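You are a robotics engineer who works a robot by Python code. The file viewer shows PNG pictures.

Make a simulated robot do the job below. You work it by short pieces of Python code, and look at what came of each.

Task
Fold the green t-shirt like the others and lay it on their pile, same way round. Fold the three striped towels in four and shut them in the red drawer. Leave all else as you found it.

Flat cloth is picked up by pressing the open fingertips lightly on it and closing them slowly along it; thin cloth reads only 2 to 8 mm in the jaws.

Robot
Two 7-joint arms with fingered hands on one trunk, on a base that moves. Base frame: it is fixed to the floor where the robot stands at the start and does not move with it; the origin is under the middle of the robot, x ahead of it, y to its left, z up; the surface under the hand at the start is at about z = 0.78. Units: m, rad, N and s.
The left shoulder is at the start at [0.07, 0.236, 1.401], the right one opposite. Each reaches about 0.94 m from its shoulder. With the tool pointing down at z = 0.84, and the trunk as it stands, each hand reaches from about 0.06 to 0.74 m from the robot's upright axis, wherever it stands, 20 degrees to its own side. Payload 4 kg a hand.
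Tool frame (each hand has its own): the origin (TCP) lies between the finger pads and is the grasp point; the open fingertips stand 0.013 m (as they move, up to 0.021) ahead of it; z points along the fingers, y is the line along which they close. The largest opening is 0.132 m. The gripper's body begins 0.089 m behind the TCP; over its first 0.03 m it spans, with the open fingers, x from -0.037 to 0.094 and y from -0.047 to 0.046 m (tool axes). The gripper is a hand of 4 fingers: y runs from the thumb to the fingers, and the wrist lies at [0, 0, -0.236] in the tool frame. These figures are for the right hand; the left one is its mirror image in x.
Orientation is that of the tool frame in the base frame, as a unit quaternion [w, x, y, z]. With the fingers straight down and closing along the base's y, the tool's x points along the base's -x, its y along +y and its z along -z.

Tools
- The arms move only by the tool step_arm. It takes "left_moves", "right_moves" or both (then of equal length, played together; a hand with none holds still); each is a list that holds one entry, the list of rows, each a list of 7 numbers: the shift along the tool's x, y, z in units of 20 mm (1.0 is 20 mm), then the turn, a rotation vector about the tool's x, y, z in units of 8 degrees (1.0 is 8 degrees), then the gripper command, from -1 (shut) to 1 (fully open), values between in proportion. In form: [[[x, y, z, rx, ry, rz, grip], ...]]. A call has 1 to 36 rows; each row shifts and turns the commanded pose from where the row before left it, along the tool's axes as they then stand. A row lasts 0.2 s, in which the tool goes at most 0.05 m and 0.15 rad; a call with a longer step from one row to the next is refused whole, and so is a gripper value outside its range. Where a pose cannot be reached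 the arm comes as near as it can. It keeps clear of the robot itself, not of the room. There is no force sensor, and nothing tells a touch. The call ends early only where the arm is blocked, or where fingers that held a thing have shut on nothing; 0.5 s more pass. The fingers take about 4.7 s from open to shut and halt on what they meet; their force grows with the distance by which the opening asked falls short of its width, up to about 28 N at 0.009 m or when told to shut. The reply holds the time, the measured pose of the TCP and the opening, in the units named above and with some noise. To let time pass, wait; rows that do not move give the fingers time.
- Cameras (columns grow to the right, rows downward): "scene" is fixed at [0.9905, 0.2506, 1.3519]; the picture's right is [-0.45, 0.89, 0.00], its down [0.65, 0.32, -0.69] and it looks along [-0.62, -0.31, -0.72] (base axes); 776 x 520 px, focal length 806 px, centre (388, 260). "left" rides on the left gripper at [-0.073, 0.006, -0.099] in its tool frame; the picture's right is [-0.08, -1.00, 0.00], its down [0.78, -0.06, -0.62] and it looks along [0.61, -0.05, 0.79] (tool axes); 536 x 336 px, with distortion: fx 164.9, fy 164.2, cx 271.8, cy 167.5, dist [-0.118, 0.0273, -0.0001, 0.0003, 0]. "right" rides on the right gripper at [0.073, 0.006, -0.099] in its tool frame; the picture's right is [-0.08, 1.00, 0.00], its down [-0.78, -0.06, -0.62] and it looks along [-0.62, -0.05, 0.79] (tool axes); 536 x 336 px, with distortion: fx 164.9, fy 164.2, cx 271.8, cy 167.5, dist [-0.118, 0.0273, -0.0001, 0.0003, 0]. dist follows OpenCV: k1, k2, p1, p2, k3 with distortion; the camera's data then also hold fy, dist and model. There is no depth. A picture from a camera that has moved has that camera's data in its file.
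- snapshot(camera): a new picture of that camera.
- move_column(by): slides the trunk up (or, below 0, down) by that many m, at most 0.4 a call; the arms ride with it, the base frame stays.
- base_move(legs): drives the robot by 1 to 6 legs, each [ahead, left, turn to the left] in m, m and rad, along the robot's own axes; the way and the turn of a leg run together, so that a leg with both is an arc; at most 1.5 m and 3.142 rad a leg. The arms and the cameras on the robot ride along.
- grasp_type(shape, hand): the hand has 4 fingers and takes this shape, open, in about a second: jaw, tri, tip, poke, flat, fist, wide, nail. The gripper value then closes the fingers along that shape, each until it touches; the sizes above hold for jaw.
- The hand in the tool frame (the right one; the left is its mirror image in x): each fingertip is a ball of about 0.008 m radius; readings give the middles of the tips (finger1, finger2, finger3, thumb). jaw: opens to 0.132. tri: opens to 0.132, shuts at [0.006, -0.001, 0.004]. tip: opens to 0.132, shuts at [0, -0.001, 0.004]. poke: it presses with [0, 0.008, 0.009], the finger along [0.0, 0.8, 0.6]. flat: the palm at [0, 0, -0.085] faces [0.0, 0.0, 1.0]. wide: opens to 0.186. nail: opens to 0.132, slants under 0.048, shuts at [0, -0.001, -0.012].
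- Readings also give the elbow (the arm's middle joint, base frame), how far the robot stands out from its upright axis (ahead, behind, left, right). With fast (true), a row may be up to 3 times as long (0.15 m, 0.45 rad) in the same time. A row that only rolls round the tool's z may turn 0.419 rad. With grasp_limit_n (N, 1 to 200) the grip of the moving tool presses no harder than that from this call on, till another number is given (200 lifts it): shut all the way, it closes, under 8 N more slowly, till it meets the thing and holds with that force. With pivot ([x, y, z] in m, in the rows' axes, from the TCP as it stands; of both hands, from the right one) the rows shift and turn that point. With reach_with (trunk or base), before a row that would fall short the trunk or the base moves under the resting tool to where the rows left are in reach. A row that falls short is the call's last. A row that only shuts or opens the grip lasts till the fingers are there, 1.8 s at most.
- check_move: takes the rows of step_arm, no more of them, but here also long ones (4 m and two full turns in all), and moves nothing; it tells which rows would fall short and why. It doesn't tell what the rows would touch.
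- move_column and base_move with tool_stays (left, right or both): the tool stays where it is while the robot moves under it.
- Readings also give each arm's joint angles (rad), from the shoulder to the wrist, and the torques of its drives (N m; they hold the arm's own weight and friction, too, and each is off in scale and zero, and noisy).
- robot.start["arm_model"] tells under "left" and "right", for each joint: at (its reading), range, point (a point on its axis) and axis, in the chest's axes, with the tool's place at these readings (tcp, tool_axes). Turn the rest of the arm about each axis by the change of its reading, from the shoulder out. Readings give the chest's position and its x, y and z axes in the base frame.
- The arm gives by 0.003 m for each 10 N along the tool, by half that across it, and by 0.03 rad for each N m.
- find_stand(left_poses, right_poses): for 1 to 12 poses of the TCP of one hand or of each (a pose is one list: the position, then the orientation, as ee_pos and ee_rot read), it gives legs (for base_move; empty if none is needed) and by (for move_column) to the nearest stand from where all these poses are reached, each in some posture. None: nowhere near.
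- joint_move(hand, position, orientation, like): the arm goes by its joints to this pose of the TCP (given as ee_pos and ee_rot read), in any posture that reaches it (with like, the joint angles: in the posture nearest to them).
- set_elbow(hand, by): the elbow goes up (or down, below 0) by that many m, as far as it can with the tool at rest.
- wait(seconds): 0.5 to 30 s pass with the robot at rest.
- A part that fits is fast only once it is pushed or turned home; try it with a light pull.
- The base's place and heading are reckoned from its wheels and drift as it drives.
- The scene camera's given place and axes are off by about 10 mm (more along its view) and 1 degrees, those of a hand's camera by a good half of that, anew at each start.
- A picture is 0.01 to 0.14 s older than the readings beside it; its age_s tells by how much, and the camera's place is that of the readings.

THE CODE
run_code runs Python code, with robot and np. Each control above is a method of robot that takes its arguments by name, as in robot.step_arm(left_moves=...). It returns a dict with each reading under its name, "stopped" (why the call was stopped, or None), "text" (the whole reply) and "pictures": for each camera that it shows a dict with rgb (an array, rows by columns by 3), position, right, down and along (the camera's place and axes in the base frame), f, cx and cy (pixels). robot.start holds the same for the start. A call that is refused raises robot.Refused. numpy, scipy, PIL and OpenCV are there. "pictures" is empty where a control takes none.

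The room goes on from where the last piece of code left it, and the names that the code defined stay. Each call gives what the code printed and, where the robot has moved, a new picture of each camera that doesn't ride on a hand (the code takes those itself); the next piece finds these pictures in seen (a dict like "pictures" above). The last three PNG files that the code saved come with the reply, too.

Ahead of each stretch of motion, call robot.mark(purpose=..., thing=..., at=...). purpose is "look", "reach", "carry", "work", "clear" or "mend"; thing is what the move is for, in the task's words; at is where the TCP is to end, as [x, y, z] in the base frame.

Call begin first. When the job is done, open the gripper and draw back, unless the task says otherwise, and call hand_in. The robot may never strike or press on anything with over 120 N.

Request:
begin()

```text
The code runs in /workdir/runs/start0.
time: 0.0
left_ee_pos: [0.4779, 0.2067, 0.9646]
left_ee_rot: [0.004, -0.001, 1.0, 0.0]
left_grip_width: 0.132
left_shape: jaw
left_fingertips: [[-0.0232, 0.0728, 0.0054], [-0.0002, 0.0742, 0.0047], [0.022, 0.0739, 0.005], [0.0001, -0.0752, 0.0036]]
left_joint angles: [1.518, 0.717, -1.894, 1.857, -1.232, -0.147, -2.019]
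left_joint torques: [20.24, 1.25, 6.68, 0.13, 0.07, -0.22, 0.08]
left_elbow: [0.3501, 0.4421, 1.3762]
right_ee_pos: [0.5381, -0.2338, 0.9555]
right_ee_rot: [0.003, -0.003, 1.0, -0.001]
right_grip_width: 0.132
right_shape: jaw
right_fingertips: [[0.0237, 0.0738, 0.0045], [0.0004, 0.0738, 0.0043], [-0.0232, 0.0744, 0.0045], [0.0005, -0.0755, 0.0046]]
right_joint angles: [0.271, -0.023, 0.03, 1.726, -0.077, -1.988, -1.527]
right_joint torques: [15.26, -0.21, -0.29, 9.01, 0.04, -0.09, 0.03]
right_elbow: [0.193, -0.2292, 1.0752]
trunk travel left (down, up): [-0.88, 0.06]
robot x, y, heading: [0.0007, 0.0013, 0.0]
stands out: [0.58, 0.29, 0.52, 0.32]
chest position: [0.0049, 0.0007, 1.4006]
chest axes: [[1.0, 0.0001, -0.0034], [-0.0001, 1.0, -0.0005], [0.0034, 0.0005, 1.0]]
at 0 s; pictures: scene
```

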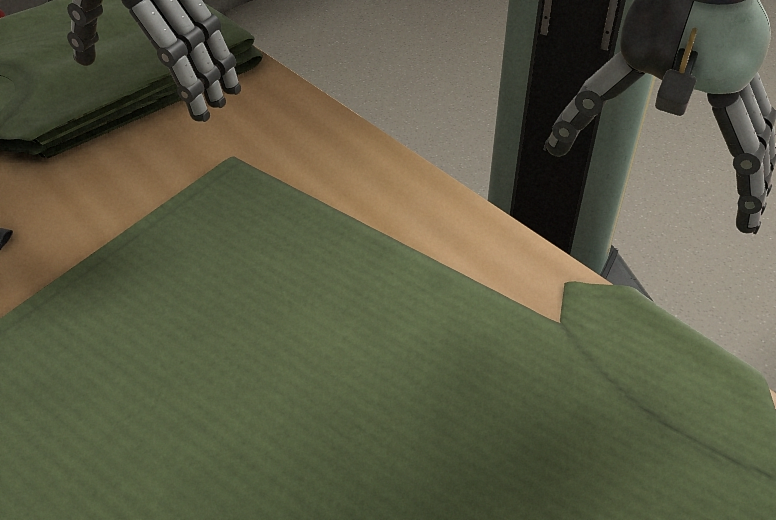

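```python
import numpy as np, cv2
from PIL import Image
print(robot.start.keys())
print(robot.start['arm_model'])
for c in ['left','right','scene']:
    r=robot.snapshot(camera=c)
    p=r['pictures'][c]
    print(c,{k:v for k,v in p.items() if k!='rgb'})
    im=Image.fromarray(p['rgb'])
    im=im.resize((im.width*2,im.height*2),Image.LANCZOS)
    im.save(f'{c}.png')
print(r['text'])
```

```text
dict_keys(['stopped', 'text', 'time', 'left_ee_pos', 'left_ee_rot', 'left_grip_width', 'left_shape', 'left_fingertips', 'left_joint angles', 'left_joint torques', 'left_elbow', 'right_ee_pos', 'right_ee_rot', 'right_grip_width', 'right_shape', 'right_fingertips', 'right_joint angles', 'right_joint torques', 'right_elbow', 'trunk travel left (down, up)', 'robot x, y, heading', 'stands out', 'chest position', 'chest axes', 'pictures', 'arm_model'])
{'left': {'at': [1.51774, 0.71785, -1.89438, 1.8572, -1.23238, -0.14713, -2.01847], 'range': [[-1.15192, 2.96706], [-0.40143, 2.56563], [-2.56563, 2.56563], [0.03491, 2.51327], [-1.46608, 1.46608], [-2.00713, 2.00713], [-3.00197, 3.00197]], 'point': [[0.0652, 0.1615, 0.0006], [0.0652, 0.2348, 0.0006], [0.1436, 0.3033, -0.0032], [0.3456, 0.4408, -0.0232], [0.4773, 0.2104, -0.1182], [0.468, 0.2054, -0.196], [0.4687, 0.2055, -0.251]], 'axis': [[0.0, -1.0, -0.0005], [0.0496, -0.0005, 0.9988], [-0.7523, -0.6577, 0.037], [-0.2559, 0.24, -0.9365], [-0.8932, -0.4293, 0.134], [-0.4338, 0.901, -0.0052], [-0.0137, -0.0009, 0.9999]], 'slides': [False, False, False, False, False, False, False], 'tcp': [0.4712, 0.2057, -0.4323], 'tool_axes': [[-0.9999, -0.001, -0.0137], [-0.001, 1.0, 0.0009], [0.0137, 0.0009, -0.9999]]}, 'right': {'at': [0.27122, -0.02234, 0.0295, 1.72526, -0.07714, -1.98758, -1.52786], 'range': [[-1.15192, 2.96706], [-0.40143, 2.56563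], [-2.56563, 2.56563], [0.03491, 2.51327], [-1.46608, 1.46608], [-2.00713, 2.00713], [-3.00197, 3.00197]], 'point': [[0.0652, -0.163, 0.0004], [0.0652, -0.2362, 0.0004], [0.0935, -0.2338, -0.0999], [0.1896, -0.2292, -0.3254], [0.4574, -0.2378, -0.2376], [0.5286, -0.2344, -0.2049], [0.5293, -0.2345, -0.2599]], 'axis': [[0.0, -1.0, -0.0005], [-0.9625, 0.0001, -0.2712], [0.2711, 0.0229, -0.9623], [-0.0224, -0.9993, -0.0301], [0.416, 0.0181, -0.9092], [0.0477, -0.9989, 0.002], [0.0127, -0.0014, -0.9999]], 'slides': [False, False, False, False, False, False, False], 'tcp': [0.5316, -0.2347, -0.4412], 'tool_axes': [[-0.9999, -0.0048, -0.0127], [-0.0048, 1.0, -0.0014], [0.0127, -0.0014, -0.9999]]}}
left {'position': array([0.551 , 0.2116, 1.0638]), 'right': array([ 7.74e-02, -9.97e-01,  5.00e-04]), 'down': array([-0.7896, -0.061 ,  0.6105]), 'along': array([-0.6087, -0.0476, -0.792 ]), 'f': 164.9, 'cx': 271.8, 'cy': 167.5, 'fy': 164.2, 'dist': array([-1.18e-01,  2.73e-02, -1.00e-04,  3.00e-04,  0.00e+00]), 'model': 'radial', 'age_s': 0.112}
right {'position': array([ 0.4639, -0.2266,  1.0551]), 'right': array([ 0.0738,  0.9973, -0.0018]), 'down': array([ 0.781 , -0.0567,  0.622 ]), 'along': array([ 0.6201, -0.0474, -0.783 ]), 'f': 164.9, 'cx': 271.8, 'cy': 167.5, 'fy': 164.2, 'dist': array([-1.18e-01,  2.73e-02, -1.00e-04,  3.00e-04,  0.00e+00]), 'model': 'radial', 'age_s': 0.136}
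scene {'position': array([0.9905, 0.2506, 1.3519]), 'right': array([-0.4489,  0.8936,  0.    ]), 'down': array([ 0.6461,  0.3246, -0.6907]), 'along': array([-0.6172, -0.3101, -0.7231]), 'f': 806.4, 'cx': 388.0, 'cy': 260.0, 'age_s': 0.124}
taken
at 0 s; pictures: left.png, right.png, scene.png
```

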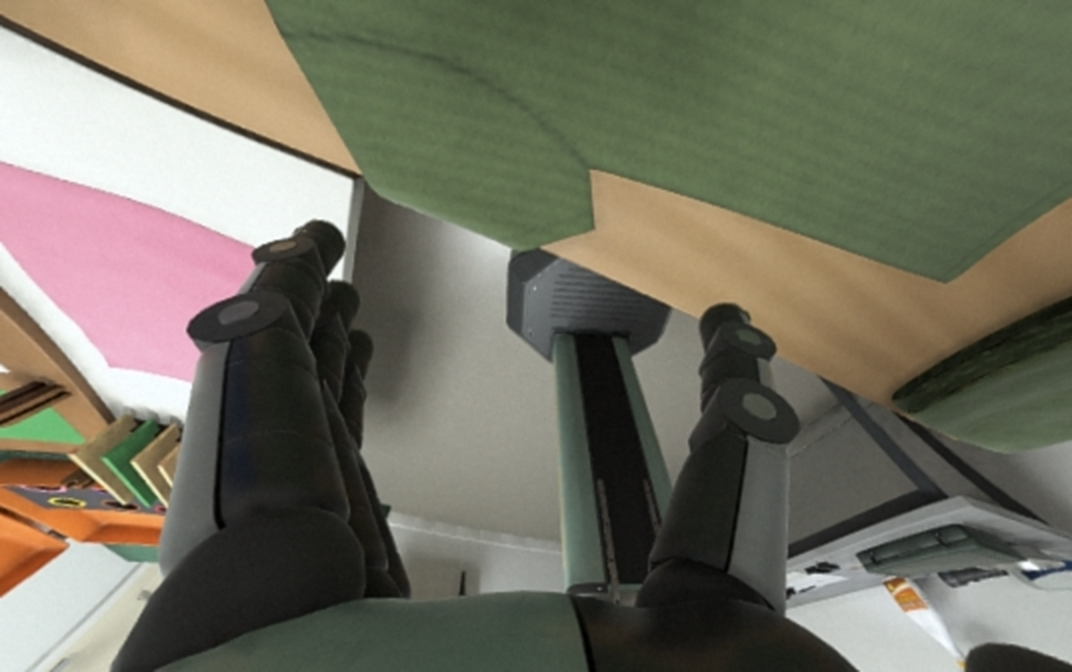

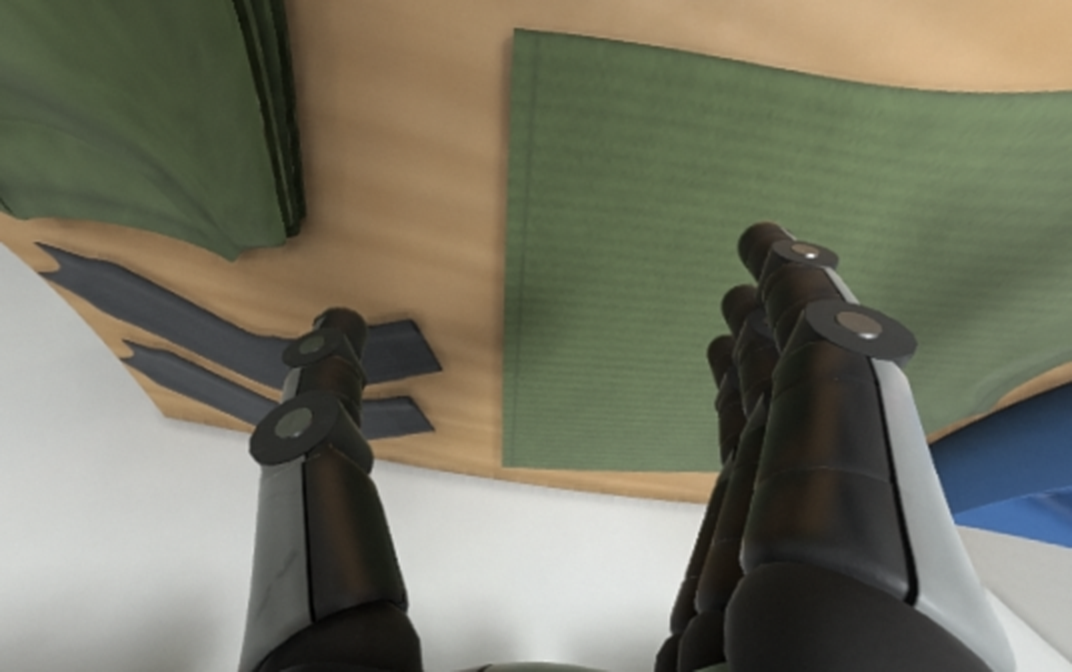

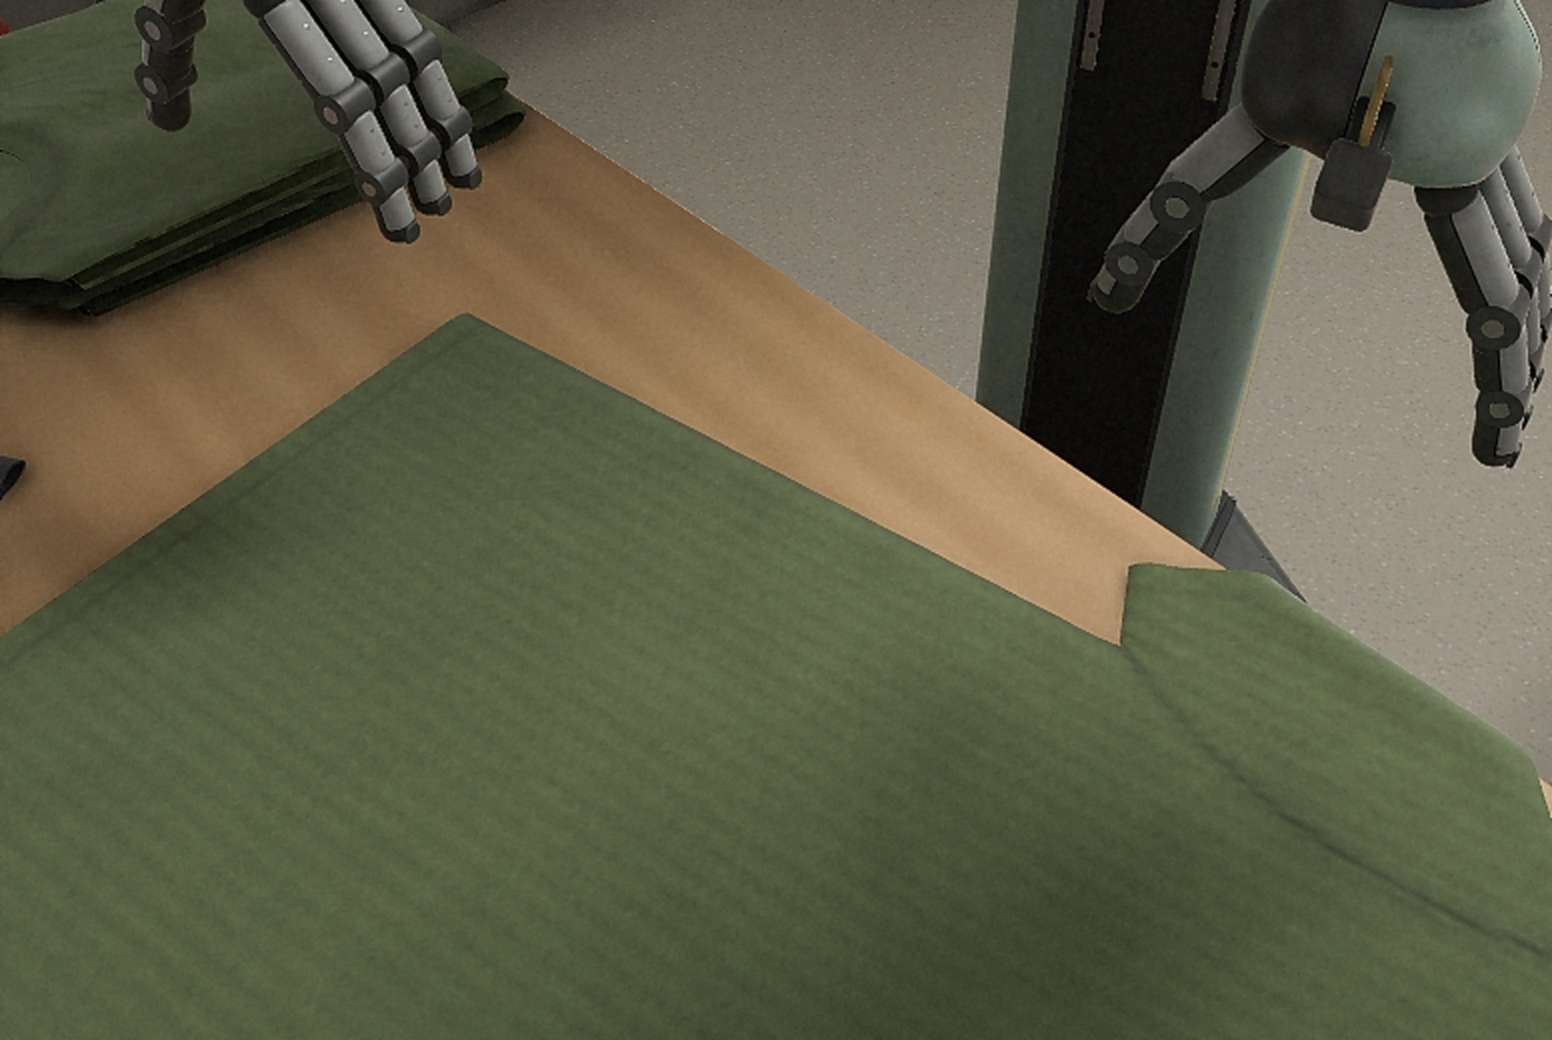

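```python
from scipy.spatial.transform import Rotation as Rot, Slerp
import pickle, os
def q2R(q): return Rot.from_quat([q[1],q[2],q[3],q[0]]).as_matrix()
def R2q(R):
    q=Rot.from_matrix(R).as_quat(); return [float(q[3]),float(q[0]),float(q[1]),float(q[2])]
def proj(p,P):
    P=np.asarray(P,float); d=P-np.array(p['position'])
    z=d@np.array(p['along']); zz=np.where(z>1e-4,z,1e-4)
    x=d@np.array(p['right'])/zz; y=d@np.array(p['down'])/zz
    ok=z>1e-3
    if 'dist' in p:
        k1,k2,p1,p2,k3=p['dist']; r2=x*x+y*y
        ok=ok&(r2<9)
        r2=np.minimum(r2,100)
        f=1+k1*r2+k2*r2*r2+k3*r2**3
        x,y=x*f+2*p1*x*y+p2*(r2+2*x*x), y*f+p1*(r2+2*y*y)+2*p2*x*y
    return np.stack([p['cx']+p['f']*x,p['cy']+p.get('fy',p['f'])*y],-1),ok
def ray(p,u,v):
    x=(u-p['cx'])/p['f']; y=(v-p['cy'])/p.get('fy',p['f'])
    if 'dist' in p:
        k1,k2,p1,p2,k3=p['dist']; rd=np.hypot(x,y)
        rs=np.linspace(0,3,3001); rds=rs*(1+k1*rs**2+k2*rs**4)
        ru=np.interp(rd,rds,rs)
        if rd>1e-9: x,y=x*ru/rd,y*ru/rd
    d=np.array(p['along'])+x*np.array(p['right'])+y*np.array(p['down'])
    return d/np.linalg.norm(d)
def onz(p,u,v,z):
    d=ray(p,u,v); o=np.array(p['position']); return o+d*(z-o[2])/d[2]
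def tri(obs):
    A=np.zeros((3,3));b=np.zeros(3)
    for p,u,v in obs:
        d=ray(p,u,v);M=np.eye(3)-np.outer(d,d);A+=M;b+=M@np.array(p['position'])
    X=np.linalg.solve(A,b)
    return X,[np.round(proj(p,X)[0]-[u,v],1) for p,u,v in obs]
def ortho(p,z,xr,yr,res=0.002,grid=0.1):
    # picture: up = +x, left = +y
    xs=np.arange(xr[1],xr[0],-res); ys=np.arange(yr[1],yr[0],-res)
    X,Y=np.meshgrid(xs,ys,indexing='ij')
    uv,ok=proj(p,np.stack([X,Y,np.full_like(X,z)],-1))
    uv[~ok]=-10
    im=cv2.remap(p['rgb'],uv[...,0].astype(np.float32),uv[...,1].astype(np.float32),cv2.INTER_CUBIC)
    if grid:
        ov=im.copy()
        for x in np.arange(np.ceil(xr[0]/grid)*grid,xr[1],grid):
            r=int(round((xr[1]-x)/res)); cv2.line(ov,(0,r),(im.shape[1],r),(255,255,255),1)
        for y in np.arange(np.ceil(yr[0]/grid)*grid,yr[1],grid):
            c=int(round((yr[1]-y)/res)); cv2.line(ov,(c,0),(c,im.shape[0]),(255,255,255),1)
        im=cv2.addWeighted(ov,0.25,im,0.75,0)
        for x in np.arange(np.ceil(xr[0]/grid)*grid,xr[1],grid):
            r=int(round((xr[1]-x)/res)); cv2.putText(im,f'{x:.2f}',(2,r-2),0,0.4,(255,255,0),1)
        for y in np.arange(np.ceil(yr[0]/grid)*grid,yr[1],grid):
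            c=int(round((yr[1]-y)/res)); cv2.putText(im,f'{y:.2f}',(c+2,12),0,0.4,(0,255,255),1)
    return im
def save(im,name,s=1):
    im=Image.fromarray(im)
    if s!=1: im=im.resize((int(im.width*s),int(im.height*s)),Image.LANCZOS)
    im.save(name)
PICS={}
def snap(c,tag=None):
    global ST
    r=robot.snapshot(camera=c); p=r['pictures'][c]
    if tag: PICS[tag]=p
    return p
for c in ['left','right','scene']:
    p=snap(c,c+'0')
    save(ortho(p,0.78,(-0.2,1.4),(-1.1,1.1)),f'o_{c}.png')
print(robot.snapshot(camera='left').keys())
```

```text
dict_keys(['stopped', 'text', 'taken', 'pictures'])
at 0 s; pictures: o_left.png, o_right.png, o_scene.png
```

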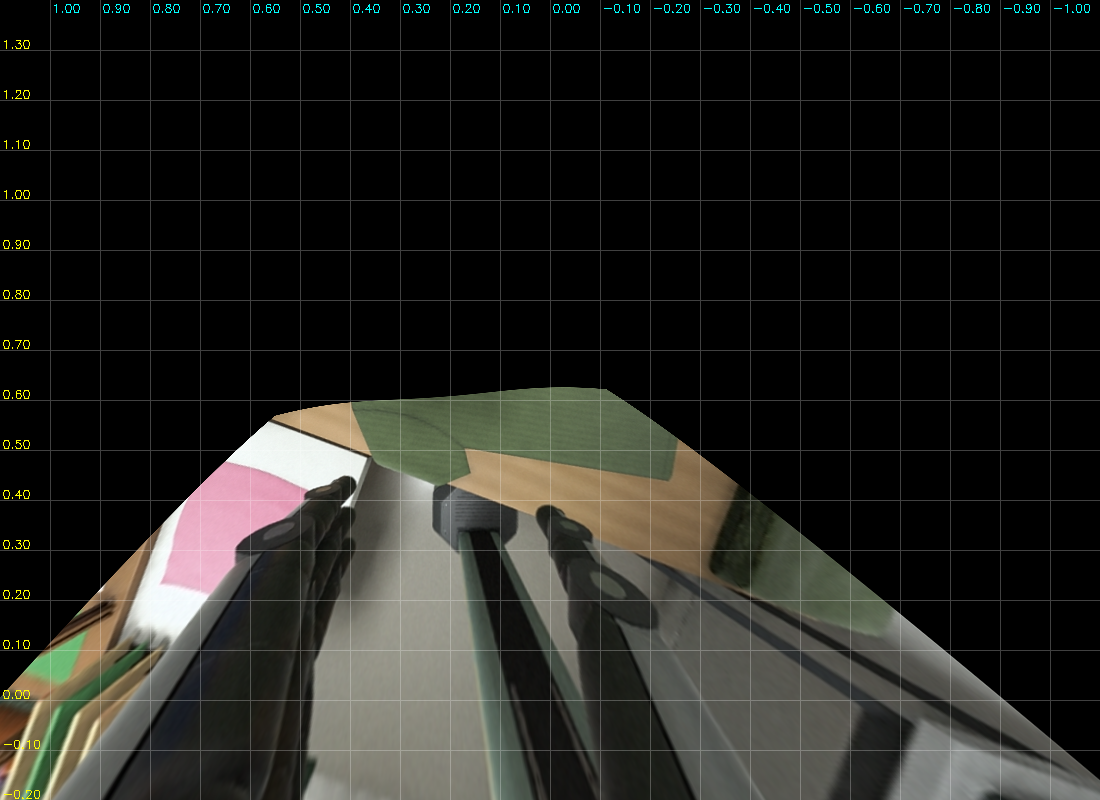

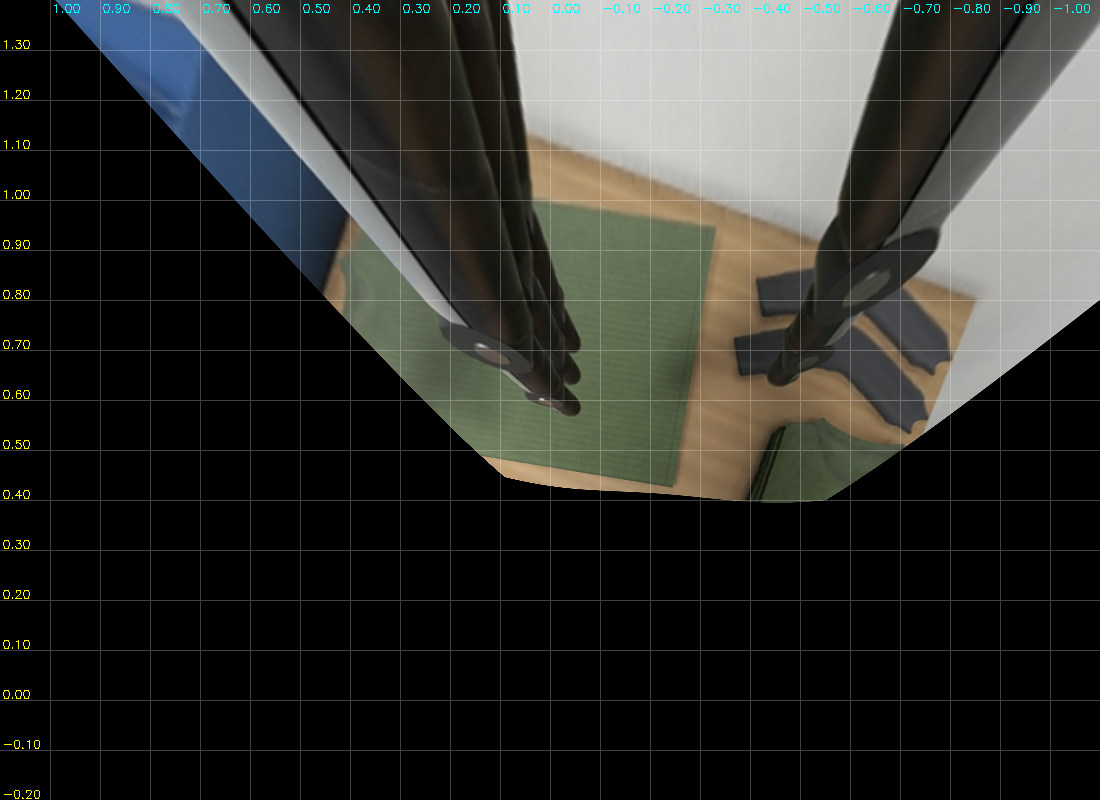

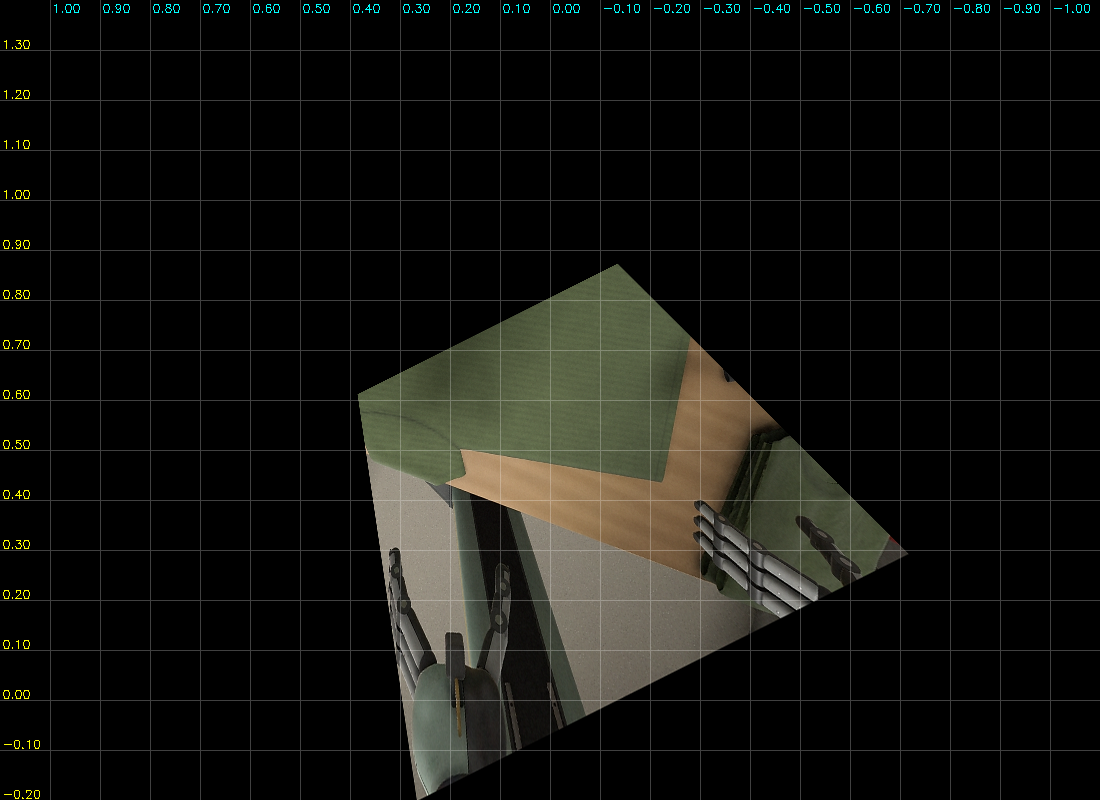

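```python
p=PICS['left0']
save(p['rgb'][170:336,330:536],'a.png',5)
save(p['rgb'][120:336,0:240],'b.png',4.5)
save(PICS['scene0']['rgb'][0:200,0:300],'c.png',4)
AM=robot.start['arm_model']
def fk(hand,q,full=False):
    m=AM[hand]; R=np.eye(3); t=np.zeros(3); pts=[];axs=[]
    for i in range(7):
        a=np.array(m['axis'][i]);a=a/np.linalg.norm(a); pt=np.array(m['point'][i])
        pts.append(R@pt+t); axs.append(R@a)
        Ri=Rot.from_rotvec(a*(q[i]-m['at'][i])).as_matrix()
        t=R@(pt-Ri@pt)+t; R=R@Ri
    P=R@np.array(m['tcp'])+t; Rt=R@np.array(m['tool_axes']).T
    if full: return P,Rt,np.array(pts),np.array(axs)
    return P,Rt
for h in ['left','right']:
    P,Rt=fk(h,robot.start[h+'_joint angles'])
    C=np.array(robot.start['chest axes']).T
    print(C@P+robot.start['chest position'],robot.start[h+'_ee_pos'],np.round(C@Rt,3))
import inspect
print([m for m in dir(robot) if not m.startswith('_')])
```

```text
[0.47489381 0.20567414 0.96680516] [0.4779, 0.2067, 0.9646] [[-1.     0.     0.011]
 [ 0.     1.    -0.   ]
 [-0.011 -0.    -1.   ]]
[ 0.53490835 -0.23397987  0.95785516] [0.5381, -0.2338, 0.9555] [[-1.    -0.004  0.009]
 [-0.004  1.    -0.001]
 [-0.009 -0.001 -1.   ]]
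['Refused', 'start']
at 0 s; pictures: a.png, b.png, c.png
```

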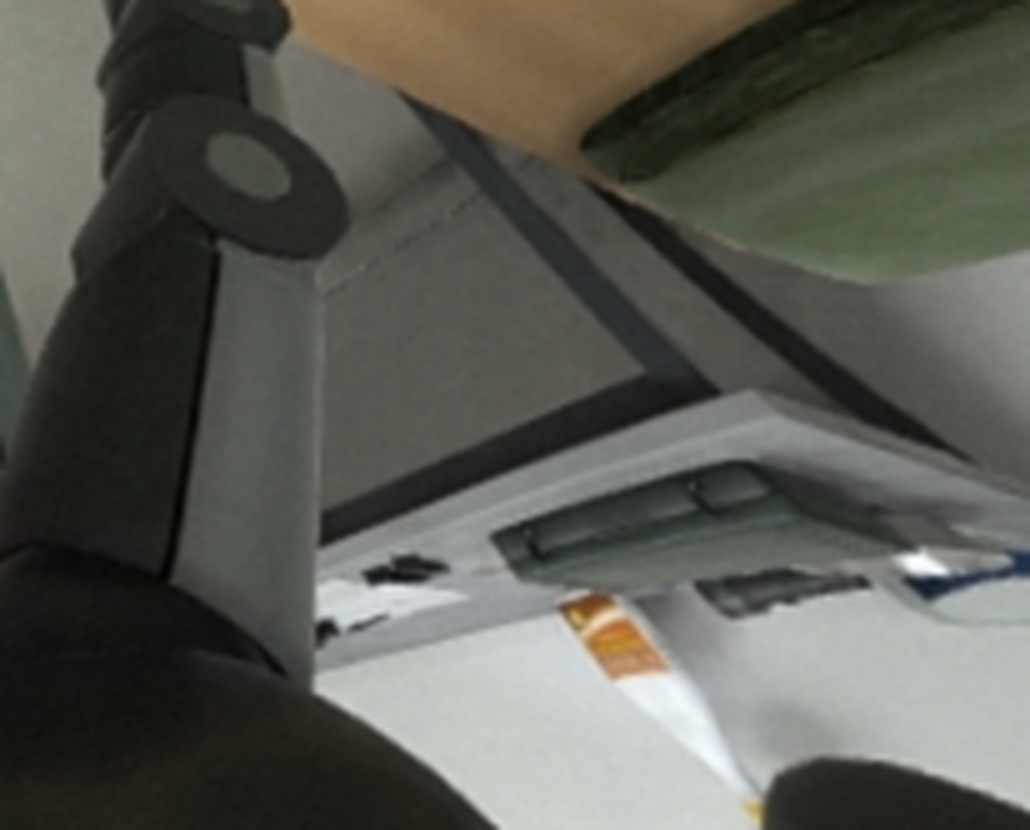

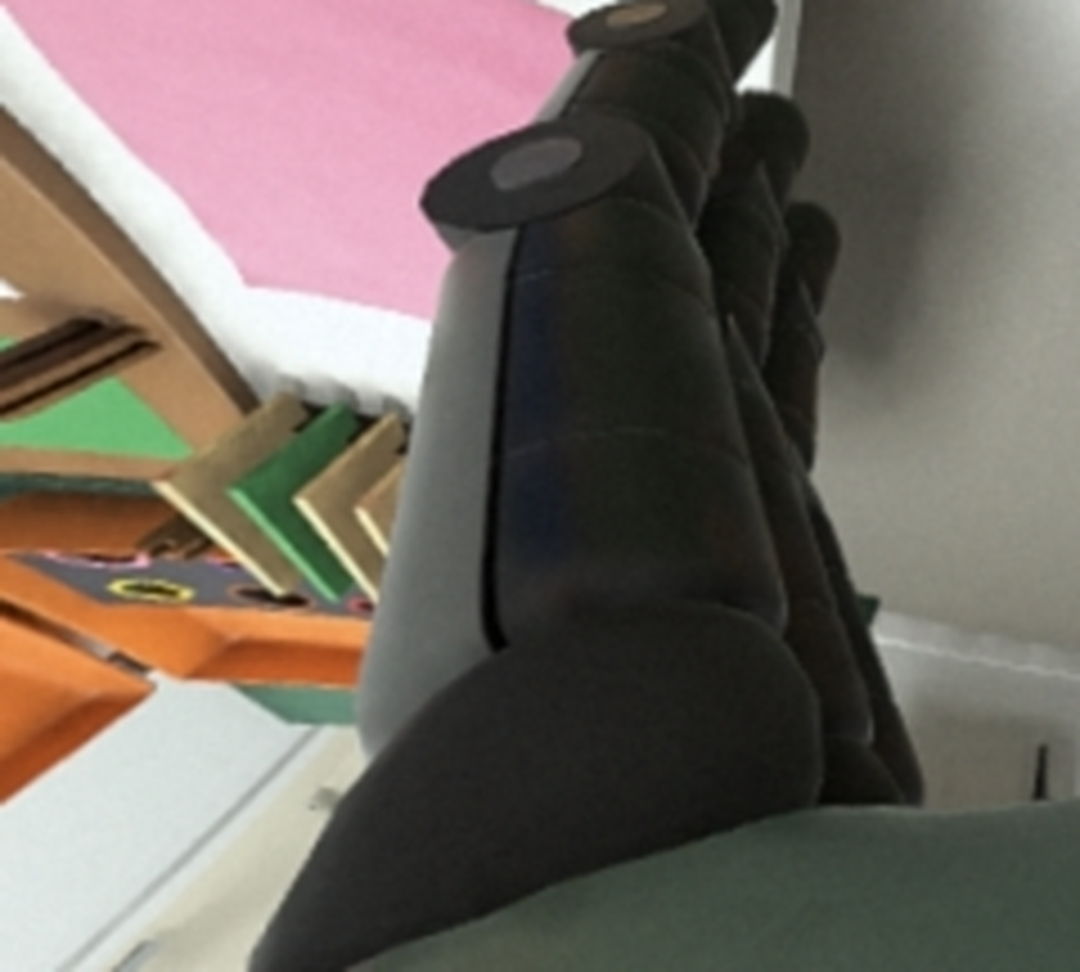

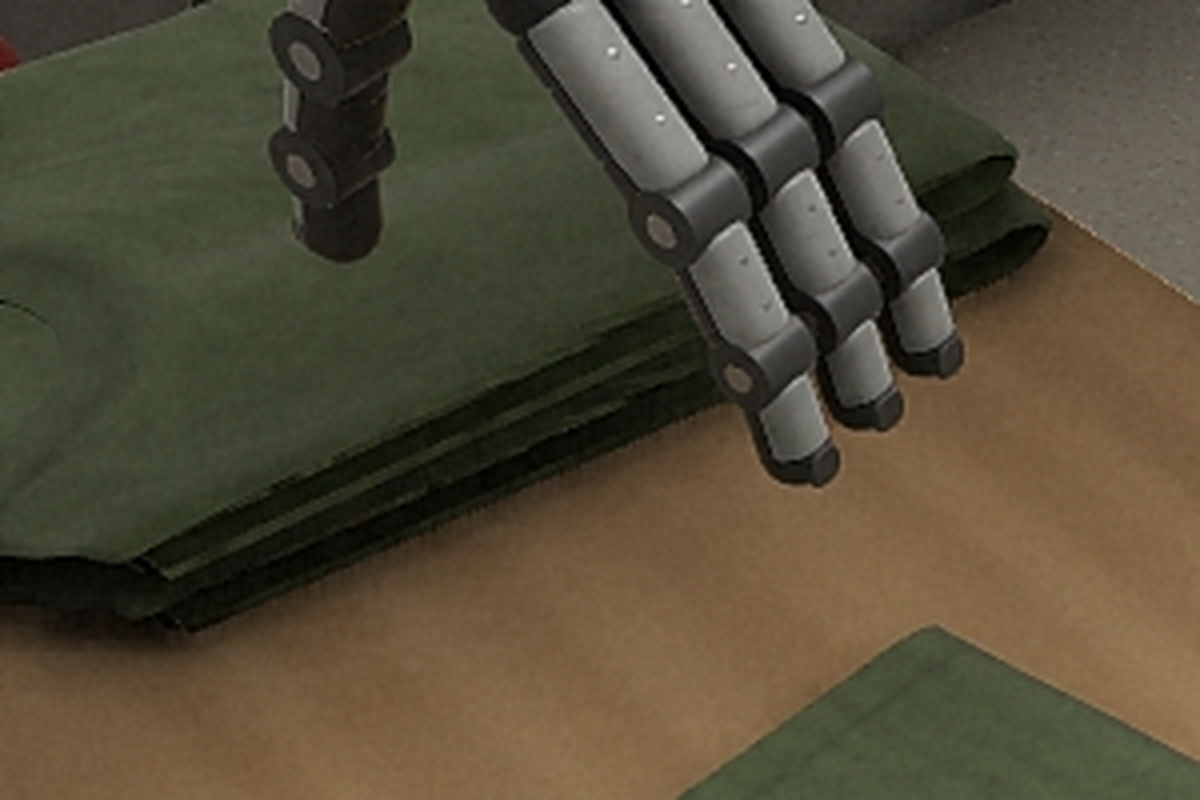

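```python
ST=dict(robot.start)
CMD={h:[np.array(ST[h+'_ee_pos']),q2R(ST[h+'_ee_rot']),1.0] for h in ['left','right']}
def upd(r):
    for k,v in r.items():
        if k not in('pictures','text'): ST[k]=v
def meas(h): return np.array(ST[h+'_ee_pos']),q2R(ST[h+'_ee_rot'])
def resync(hs=('left','right')):
    for h in hs:
        CMD[h][0],CMD[h][1]=meas(h)
def Rd(yaw,tx=0,ty=0):
    """tool down; yaw (deg) = heading of tool +y (thumb->fingers) in base; tx, ty: tilts about tool x, y (deg)"""
    a=np.radians(yaw); y=np.array([np.cos(a),np.sin(a),0]); z=np.array([0,0,-1.]); x=np.cross(y,z)
    return np.stack([x,y,z],1)@Rot.from_rotvec([np.radians(tx),0,0]).as_matrix()@Rot.from_rotvec([0,np.radians(ty),0]).as_matrix()
def g_of(w): return float(np.clip(w/0.132*2-1,-1,1))
def seg(a,b,n=None,step=0.04,rstep=0.13):
    p0,R0,g0=a;p1,R1,g1=b; p0=np.array(p0,float);p1=np.array(p1,float)
    rv=Rot.from_matrix(R0.T@R1).as_rotvec()
    if n is None: n=max(1,int(np.ceil(max(np.linalg.norm(p1-p0)/step,np.linalg.norm(rv)/rstep))))
    return [(p0+(p1-p0)*t,R0@Rot.from_rotvec(rv*t).as_matrix(),g0+(g1-g0)*t) for t in np.arange(1,n+1)/n]
def rows_of(start,poses):
    p,R=start[0],start[1]; rows=[]
    for p1,R1,g in poses:
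        d=R.T@(np.array(p1)-p)/0.02; rv=np.degrees(Rot.from_matrix(R.T@R1).as_rotvec())/8
        rows.append([float(v) for v in d]+[float(v) for v in rv]+[float(np.clip(g,-1,1))]); p,R=np.array(p1),R1
    return rows
def pad(L,R):
    if L and R:
        n=max(len(L),len(R)); L=L+[L[-1]]*(n-len(L)); R=R+[R[-1]]*(n-len(R))
    return L,R
def check(L=None,R=None):
    L,R=pad(L,R); kw={}
    if L: kw['left_moves']=[rows_of(CMD['left'],L)]
    if R: kw['right_moves']=[rows_of(CMD['right'],R)]
    r=robot.check_move(**kw); print(r['text']); return r
def report(hs=('left','right')):
    for h in hs:
        p,Rm=meas(h)
        print(h,np.round(p,4),'err mm',np.round((p-CMD[h][0])*1000,1),'rot err deg',np.round(np.degrees(Rot.from_matrix(Rm@CMD[h][1].T).as_rotvec()),1),'w',ST[h+'_grip_width'],'q',np.round(ST[h+'_joint angles'],2))
def play(L=None,R=None,quiet=False,**kws):
    L,R=pad(L,R); n=len(L or R); r=None
    for i in range(0,n,36):
        kw=dict(kws)
        if L: kw['left_moves']=[rows_of(CMD['left'],L[i:i+36])]
        if R: kw['right_moves']=[rows_of(CMD['right'],R[i:i+36])]
        r=robot.step_arm(**kw); upd(r)
        if L: CMD['left']=[np.array(L[i:i+36][-1][0]),L[i:i+36][-1][1],L[i:i+36][-1][2]]
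        if R: CMD['right']=[np.array(R[i:i+36][-1][0]),R[i:i+36][-1][1],R[i:i+36][-1][2]]
        if r['stopped']:
            print('STOPPED',r['stopped']); print(r['text']); report(); resync([h for h,X in(('left',L),('right',R)) if X]); return r
    if not quiet: report([h for h,X in(('left',L),('right',R)) if X])
    return r
print(np.round(Rd(90),2))
L=seg(CMD['left'],([0.56,0.30,1.20],Rd(0),1),n=13)
R=seg(CMD['right'],([0.60,-0.25,1.20],Rd(70),1),n=13)
r=check(L,R); print(r.keys())
```

```text
[[-1.  0.  0.]
 [ 0.  1.  0.]
 [ 0.  0. -1.]]
left hand would fall short: row 9, 10, 11, 12, 13 (row 9: joint 3, 7 at its end (1 is at the shoulder); short by 0.013 m and 0.087 rad; another posture of the arm reaches the last pose; with reach_with the robot looks for a place from which the rows are in reach)
right hand would fall short: row 1, 2, 3, 4, 5, 6, 7, 8, 9, 10, 11, 12, 13 (row 1: joint 6 at its end (1 is at the shoulder); short by 0.007 m and 0.017 rad; another posture of the arm reaches the last pose; with reach_with the robot looks for a place from which the rows are in reach)
left fingertips at the last pose, as now bent (base frame): [[0.633, 0.276, 1.196], [0.633, 0.299, 1.196], [0.633, 0.322, 1.196], [0.483, 0.299, 1.197]]
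right fingertips at the last pose, as now bent (base frame): [[0.603, -0.173, 1.196], [0.624, -0.181, 1.196], [0.646, -0.189, 1.196], [0.573, -0.321, 1.197]]
dict_keys(['stopped', 'text', 'left hand would fall short', 'right hand would fall short', 'left fingertips at the last pose, as now bent (base frame)', 'right fingertips at the last pose, as now bent (base frame)', 'pictures'])
at 0 s; pictures: scene
```

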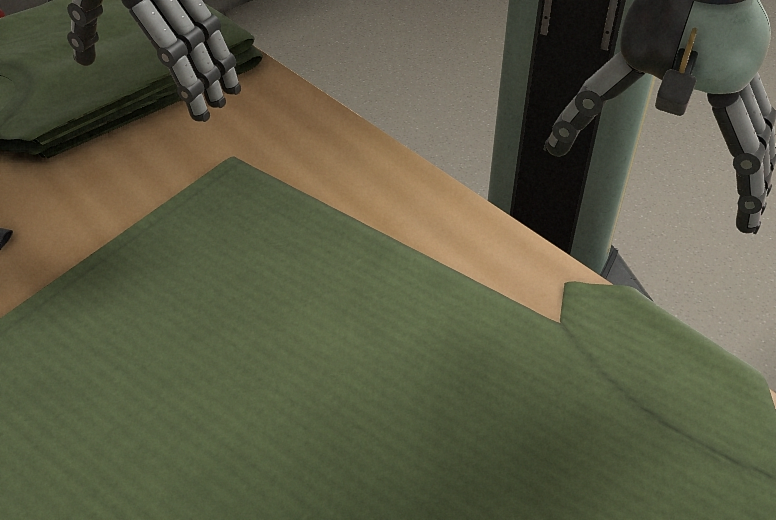

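```python
from scipy.optimize import least_squares
LIM=np.array(AM['left']['range'])
def chest(): return np.array(ST['chest position']),np.array(ST['chest axes']).T
def ik(hand,P,R,q0,ch=None,wc=0.02,iters=60):
    cp,C=ch if ch is not None else chest()
    Pc=C.T@(np.array(P)-cp); Rc=C.T@R; q=np.array(q0,float)
    mid=LIM.mean(1); half=(LIM[:,1]-LIM[:,0])/2
    for it in range(iters):
        p,Rt,pts,axs=fk(hand,q,True)
        e=np.r_[Pc-p,0.3*Rot.from_matrix(Rc@Rt.T).as_rotvec()]
        J=np.r_[np.cross(axs,p-pts).T,0.3*axs.T]
        s=(q-mid)/half; g=-s**7*wc*10
        W=1/(1+30*np.maximum(np.abs(s)-0.85,0)**2/0.0225*0.3)
        Jw=J*W
        Ji=(W[:,None]*Jw.T)@np.linalg.inv(Jw@Jw.T+1e-4*np.eye(6))
        dq=Ji@e+(np.eye(7)-np.linalg.pinv(J)@J)@g
        m=np.abs(dq).max()
        if m>0.3: dq*=0.3/m
        q=np.clip(q+dq,LIM[:,0],LIM[:,1])
        if m<2e-3: break
    p,Rt=fk(hand,q)
    return q,np.linalg.norm(Pc-p),np.linalg.norm(Rot.from_matrix(Rc@Rt.T).as_rotvec())
def margin(q): return float(np.min(np.minimum(q-LIM[:,0],LIM[:,1]-q)))
def sim(hand,poses,q0=None,ch=None,verbose=True):
    q=np.array(ST[hand+'_joint angles'] if q0 is None else q0); worst=9; out=[]
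    for i,(p,R,g) in enumerate(poses):
        q,ep,er=ik(hand,p,R,q,ch,iters=8); worst=min(worst,margin(q)); out.append((q,ep,er))
    if verbose: print(hand,'end q',np.round(q,2),'min margin',round(worst,2),'max err',round(max(o[1] for o in out),3),round(max(o[2] for o in out),3))
    return out
qn=[0.3,0.2,0,1.5,0,-1.7,0]
for P,R in [([0.6,0.2,1.2],Rd(0,-30)),([0.55,0.25,1.15],Rd(0,-35)),([0.5,0.3,0.8],Rd(0)),([0.75,0.2,0.8],Rd(0)),([0.9,0.2,0.8],Rd(0,-30))]:
    print(np.round(R[:,2],2))
    for q0 in (qn,ST['left_joint angles']):
        q,ep,er=ik('left',P,R,q0,iters=200); print(P,np.round(q,2),round(ep,3),round(er,3))
```

```text
[ 0.5   0.   -0.87]
[0.6, 0.2, 1.2] [ 0.52  0.01 -0.1   2.08  0.01 -2.01  0.09] 0.013 0.062
[0.6, 0.2, 1.2] [ 2.5   0.38 -2.57  2.07 -0.65 -0.03 -3.  ] 0.03 0.229
[ 0.57  0.   -0.82]
[0.55, 0.25, 1.15] [ 0.23  0.1  -0.05  2.29  0.21 -1.91 -0.12] 0.0 0.0
[0.55, 0.25, 1.15] [ 2.39  0.62 -2.57  2.29 -0.79 -0.41 -3.  ] 0.015 0.285
[ 0.  0. -1.]
[0.5, 0.3, 0.8] [ 0.13  0.02  0.15  1.46 -0.03 -1.59 -0.12] 0.0 0.0
[0.5, 0.3, 0.8] [ 1.66  0.34 -2.57  1.5  -0.35  0.21 -3.  ] 0.189 0.546
[ 0.  0. -1.]
[0.75, 0.2, 0.8] [ 1.01 -0.06  0.08  0.12  0.17 -1.11 -0.12] 0.063 0.033
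[0.75, 0.2, 0.8] [ 1.2  -0.05 -2.57  0.14 -0.13  1.03 -3.  ] 0.164 0.641
[ 0.5   0.   -0.87]
[0.9, 0.2, 0.8] [ 0.95 -0.02 -0.28  0.17 -0.11 -0.52  0.31] 0.1 0.072
[0.9, 0.2, 0.8] [ 1.29  0.05 -2.57  0.47 -0.11  0.25 -3.  ] 0.137 0.671
at 0 s; pictures: none, as the robot has not moved
```

```python
PL=[0.60,0.17,1.17]; RL=Rd(0,-42)
q,ep,er=ik('left',PL,RL,qn,iters=200); print(np.round(q,2),ep,er)
R=seg(CMD['right'],([0.56,-0.25,1.15],Rd(0,-40),1),n=14)
sim('right',R); check(R=R)
```

```text
[ 0.34  0.13 -0.27  2.18  0.06 -1.77  0.24] 2.3569299580757556e-07 2.0736422362526788e-07
right end q [ 0.22  0.25 -0.2   2.29  0.57 -1.81 -0.25] min margin 0.02 max err 0.0 0.0
every row is in reach
right fingertips at the last pose, as now bent (base frame): [[0.619, -0.228, 1.195], [0.619, -0.251, 1.195], [0.619, -0.274, 1.195], [0.504, -0.25, 1.1]]
at 0 s; pictures: scene
```

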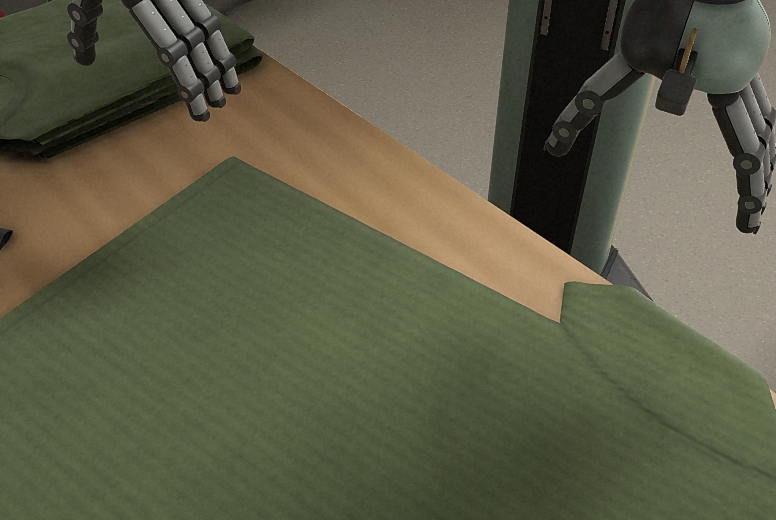

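```python
robot.mark(purpose='look',thing='green t-shirt, its pile, towels and red drawer',at=[0.56,-0.25,1.15])
play(R=R)
robot.mark(purpose='look',thing='green t-shirt, towels and red drawer',at=PL)
r=robot.joint_move(hand='left',position=PL,orientation=R2q(RL),like=[float(v) for v in q]); upd(r); print(r['text'])
CMD['left']=[np.array(PL),RL,1.0]; report()
for c in ['left','right']:
    save(snap(c,c+'1')['rgb'],c+'.png',2.5)
PICS['scene1']=snap('scene')
```

```text
right [ 0.559  -0.2508  1.1518] err mm [-1.  -0.8  1.8] rot err deg [ 0.2 -0.2  0.1] w 0.132 q [ 0.19  0.13 -0.08  2.32  0.32 -1.8  -0.18]
time: 8.3
left_ee_pos: [0.6004, 0.1696, 1.1705]
left_ee_rot: [0.251, 0.661, 0.66, 0.253]
left_grip_width: 0.132
left_shape: jaw
left_fingertips: [[-0.0232, 0.0728, 0.0054], [-0.0002, 0.0742, 0.0047], [0.022, 0.0739, 0.005], [0.0001, -0.0752, 0.0036]]
left_joint angles: [0.63, 0.489, -0.808, 2.152, 1.047, -1.861, -0.141]
left_joint torques: [16.65, 2.62, 4.85, 3.73, 0.01, 0.39, 0.07]
left_elbow: [0.274, 0.3788, 1.158]
right_ee_pos: [0.559, -0.2511, 1.1516]
right_ee_rot: [0.242, 0.664, 0.664, 0.244]
right_grip_width: 0.132
right_shape: jaw
right_fingertips: [[0.0237, 0.0738, 0.0045], [0.0004, 0.0738, 0.0043], [-0.0232, 0.0744, 0.0045], [0.0005, -0.0755, 0.0046]]
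right_joint angles: [0.188, 0.126, -0.079, 2.316, 0.323, -1.801, -0.182]
right_joint torques: [11.99, 1.71, 1.24, 7.35, -0.06, 0.63, 0.03]
right_elbow: [0.165, -0.2771, 1.0679]
trunk travel left (down, up): [-0.88, 0.06]
robot x, y, heading: [0.0007, 0.0013, 0.0]
stands out: [0.67, 0.29, 0.46, 0.33]
chest position: [0.004, 0.0001, 1.401]
chest axes: [[1.0, 0.0001, -0.0029], [-0.0001, 1.0, -0.0001], [0.0029, 0.0001, 1.0]]
left [0.6004 0.1696 1.1705] err mm [ 0.4 -0.4  0.5] rot err deg [ 0.2  0.2 -0. ] w 0.132 q [ 0.63  0.49 -0.81  2.15  1.05 -1.86 -0.14]
right [ 0.559  -0.2511  1.1516] err mm [-1.  -1.1  1.6] rot err deg [ 0.2 -0.2  0.1] w 0.132 q [ 0.19  0.13 -0.08  2.32  0.32 -1.8  -0.18]
at 8 s; pictures: scene, left.png, right.png
```

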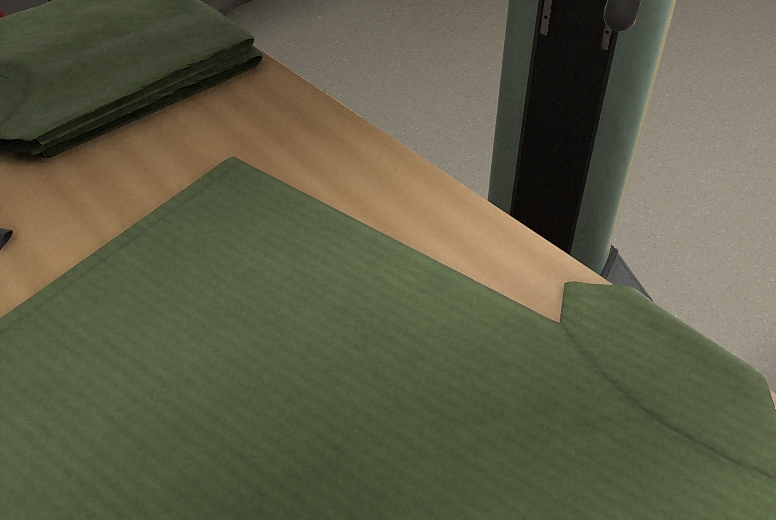

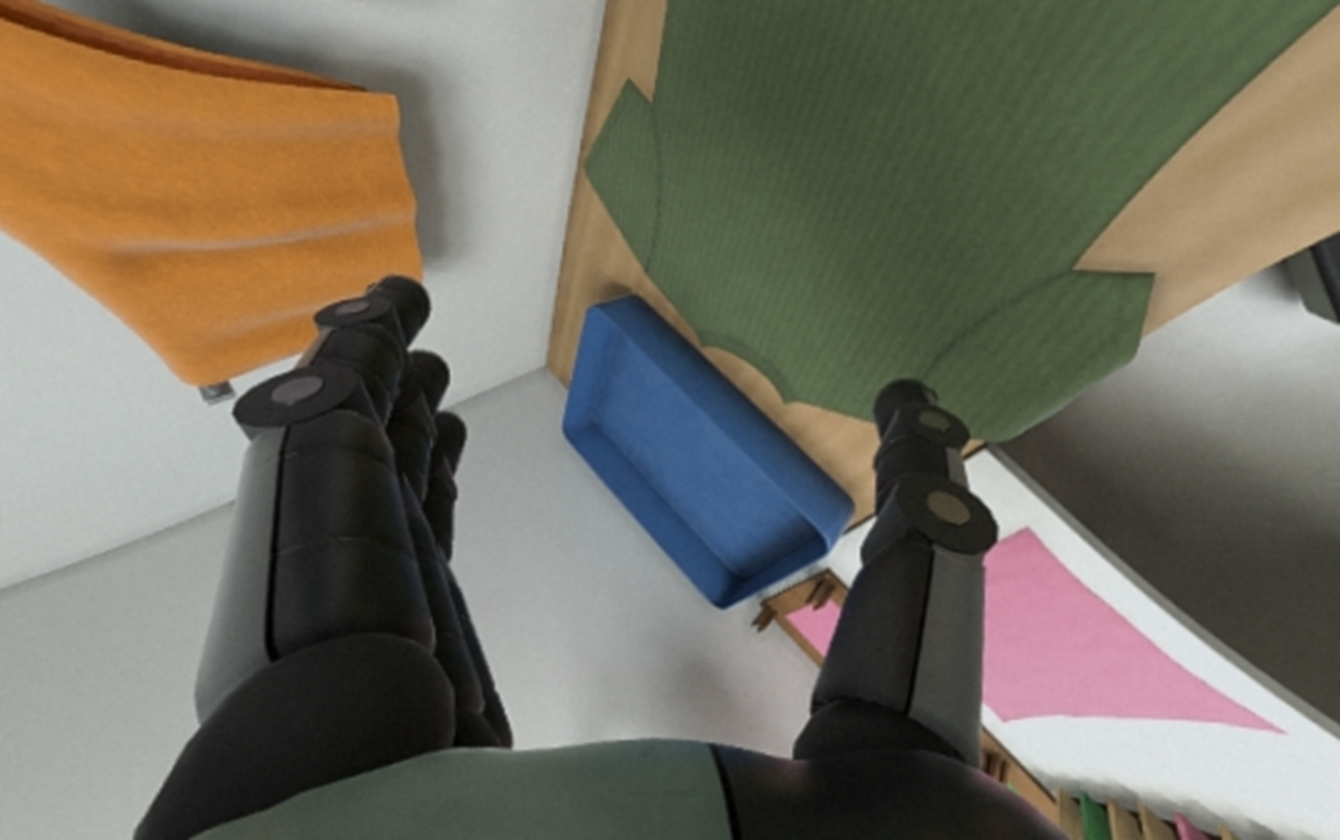

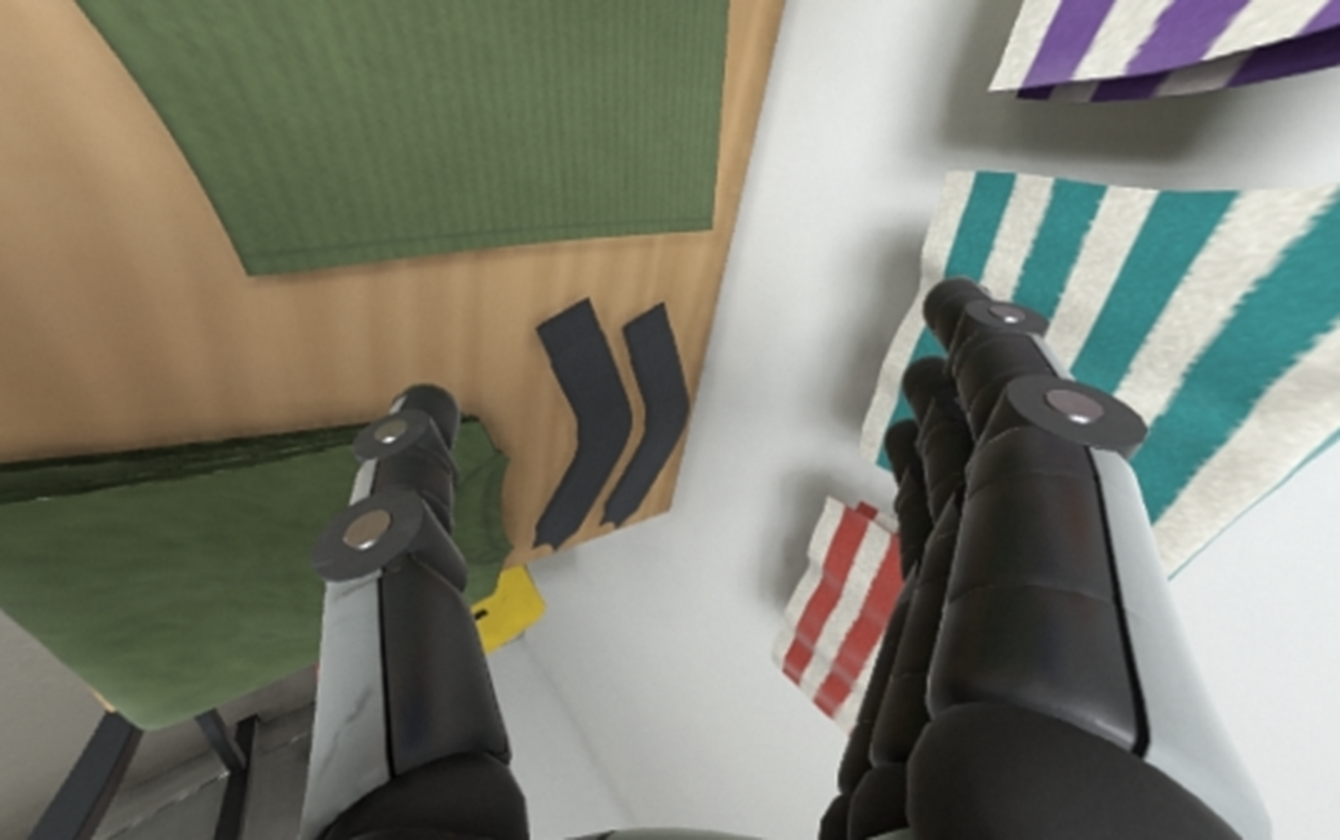

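```python
for c in ['left1','right1']:
    save(ortho(PICS[c],0.78,(0.0,1.5),(-1.1,1.1)),f'o_{c}.png')
save(PICS['right1']['rgb'][190:336,60:290],'c.png',5)
```

```text
at 8 s; pictures: o_left1.png, o_right1.png, c.png
```

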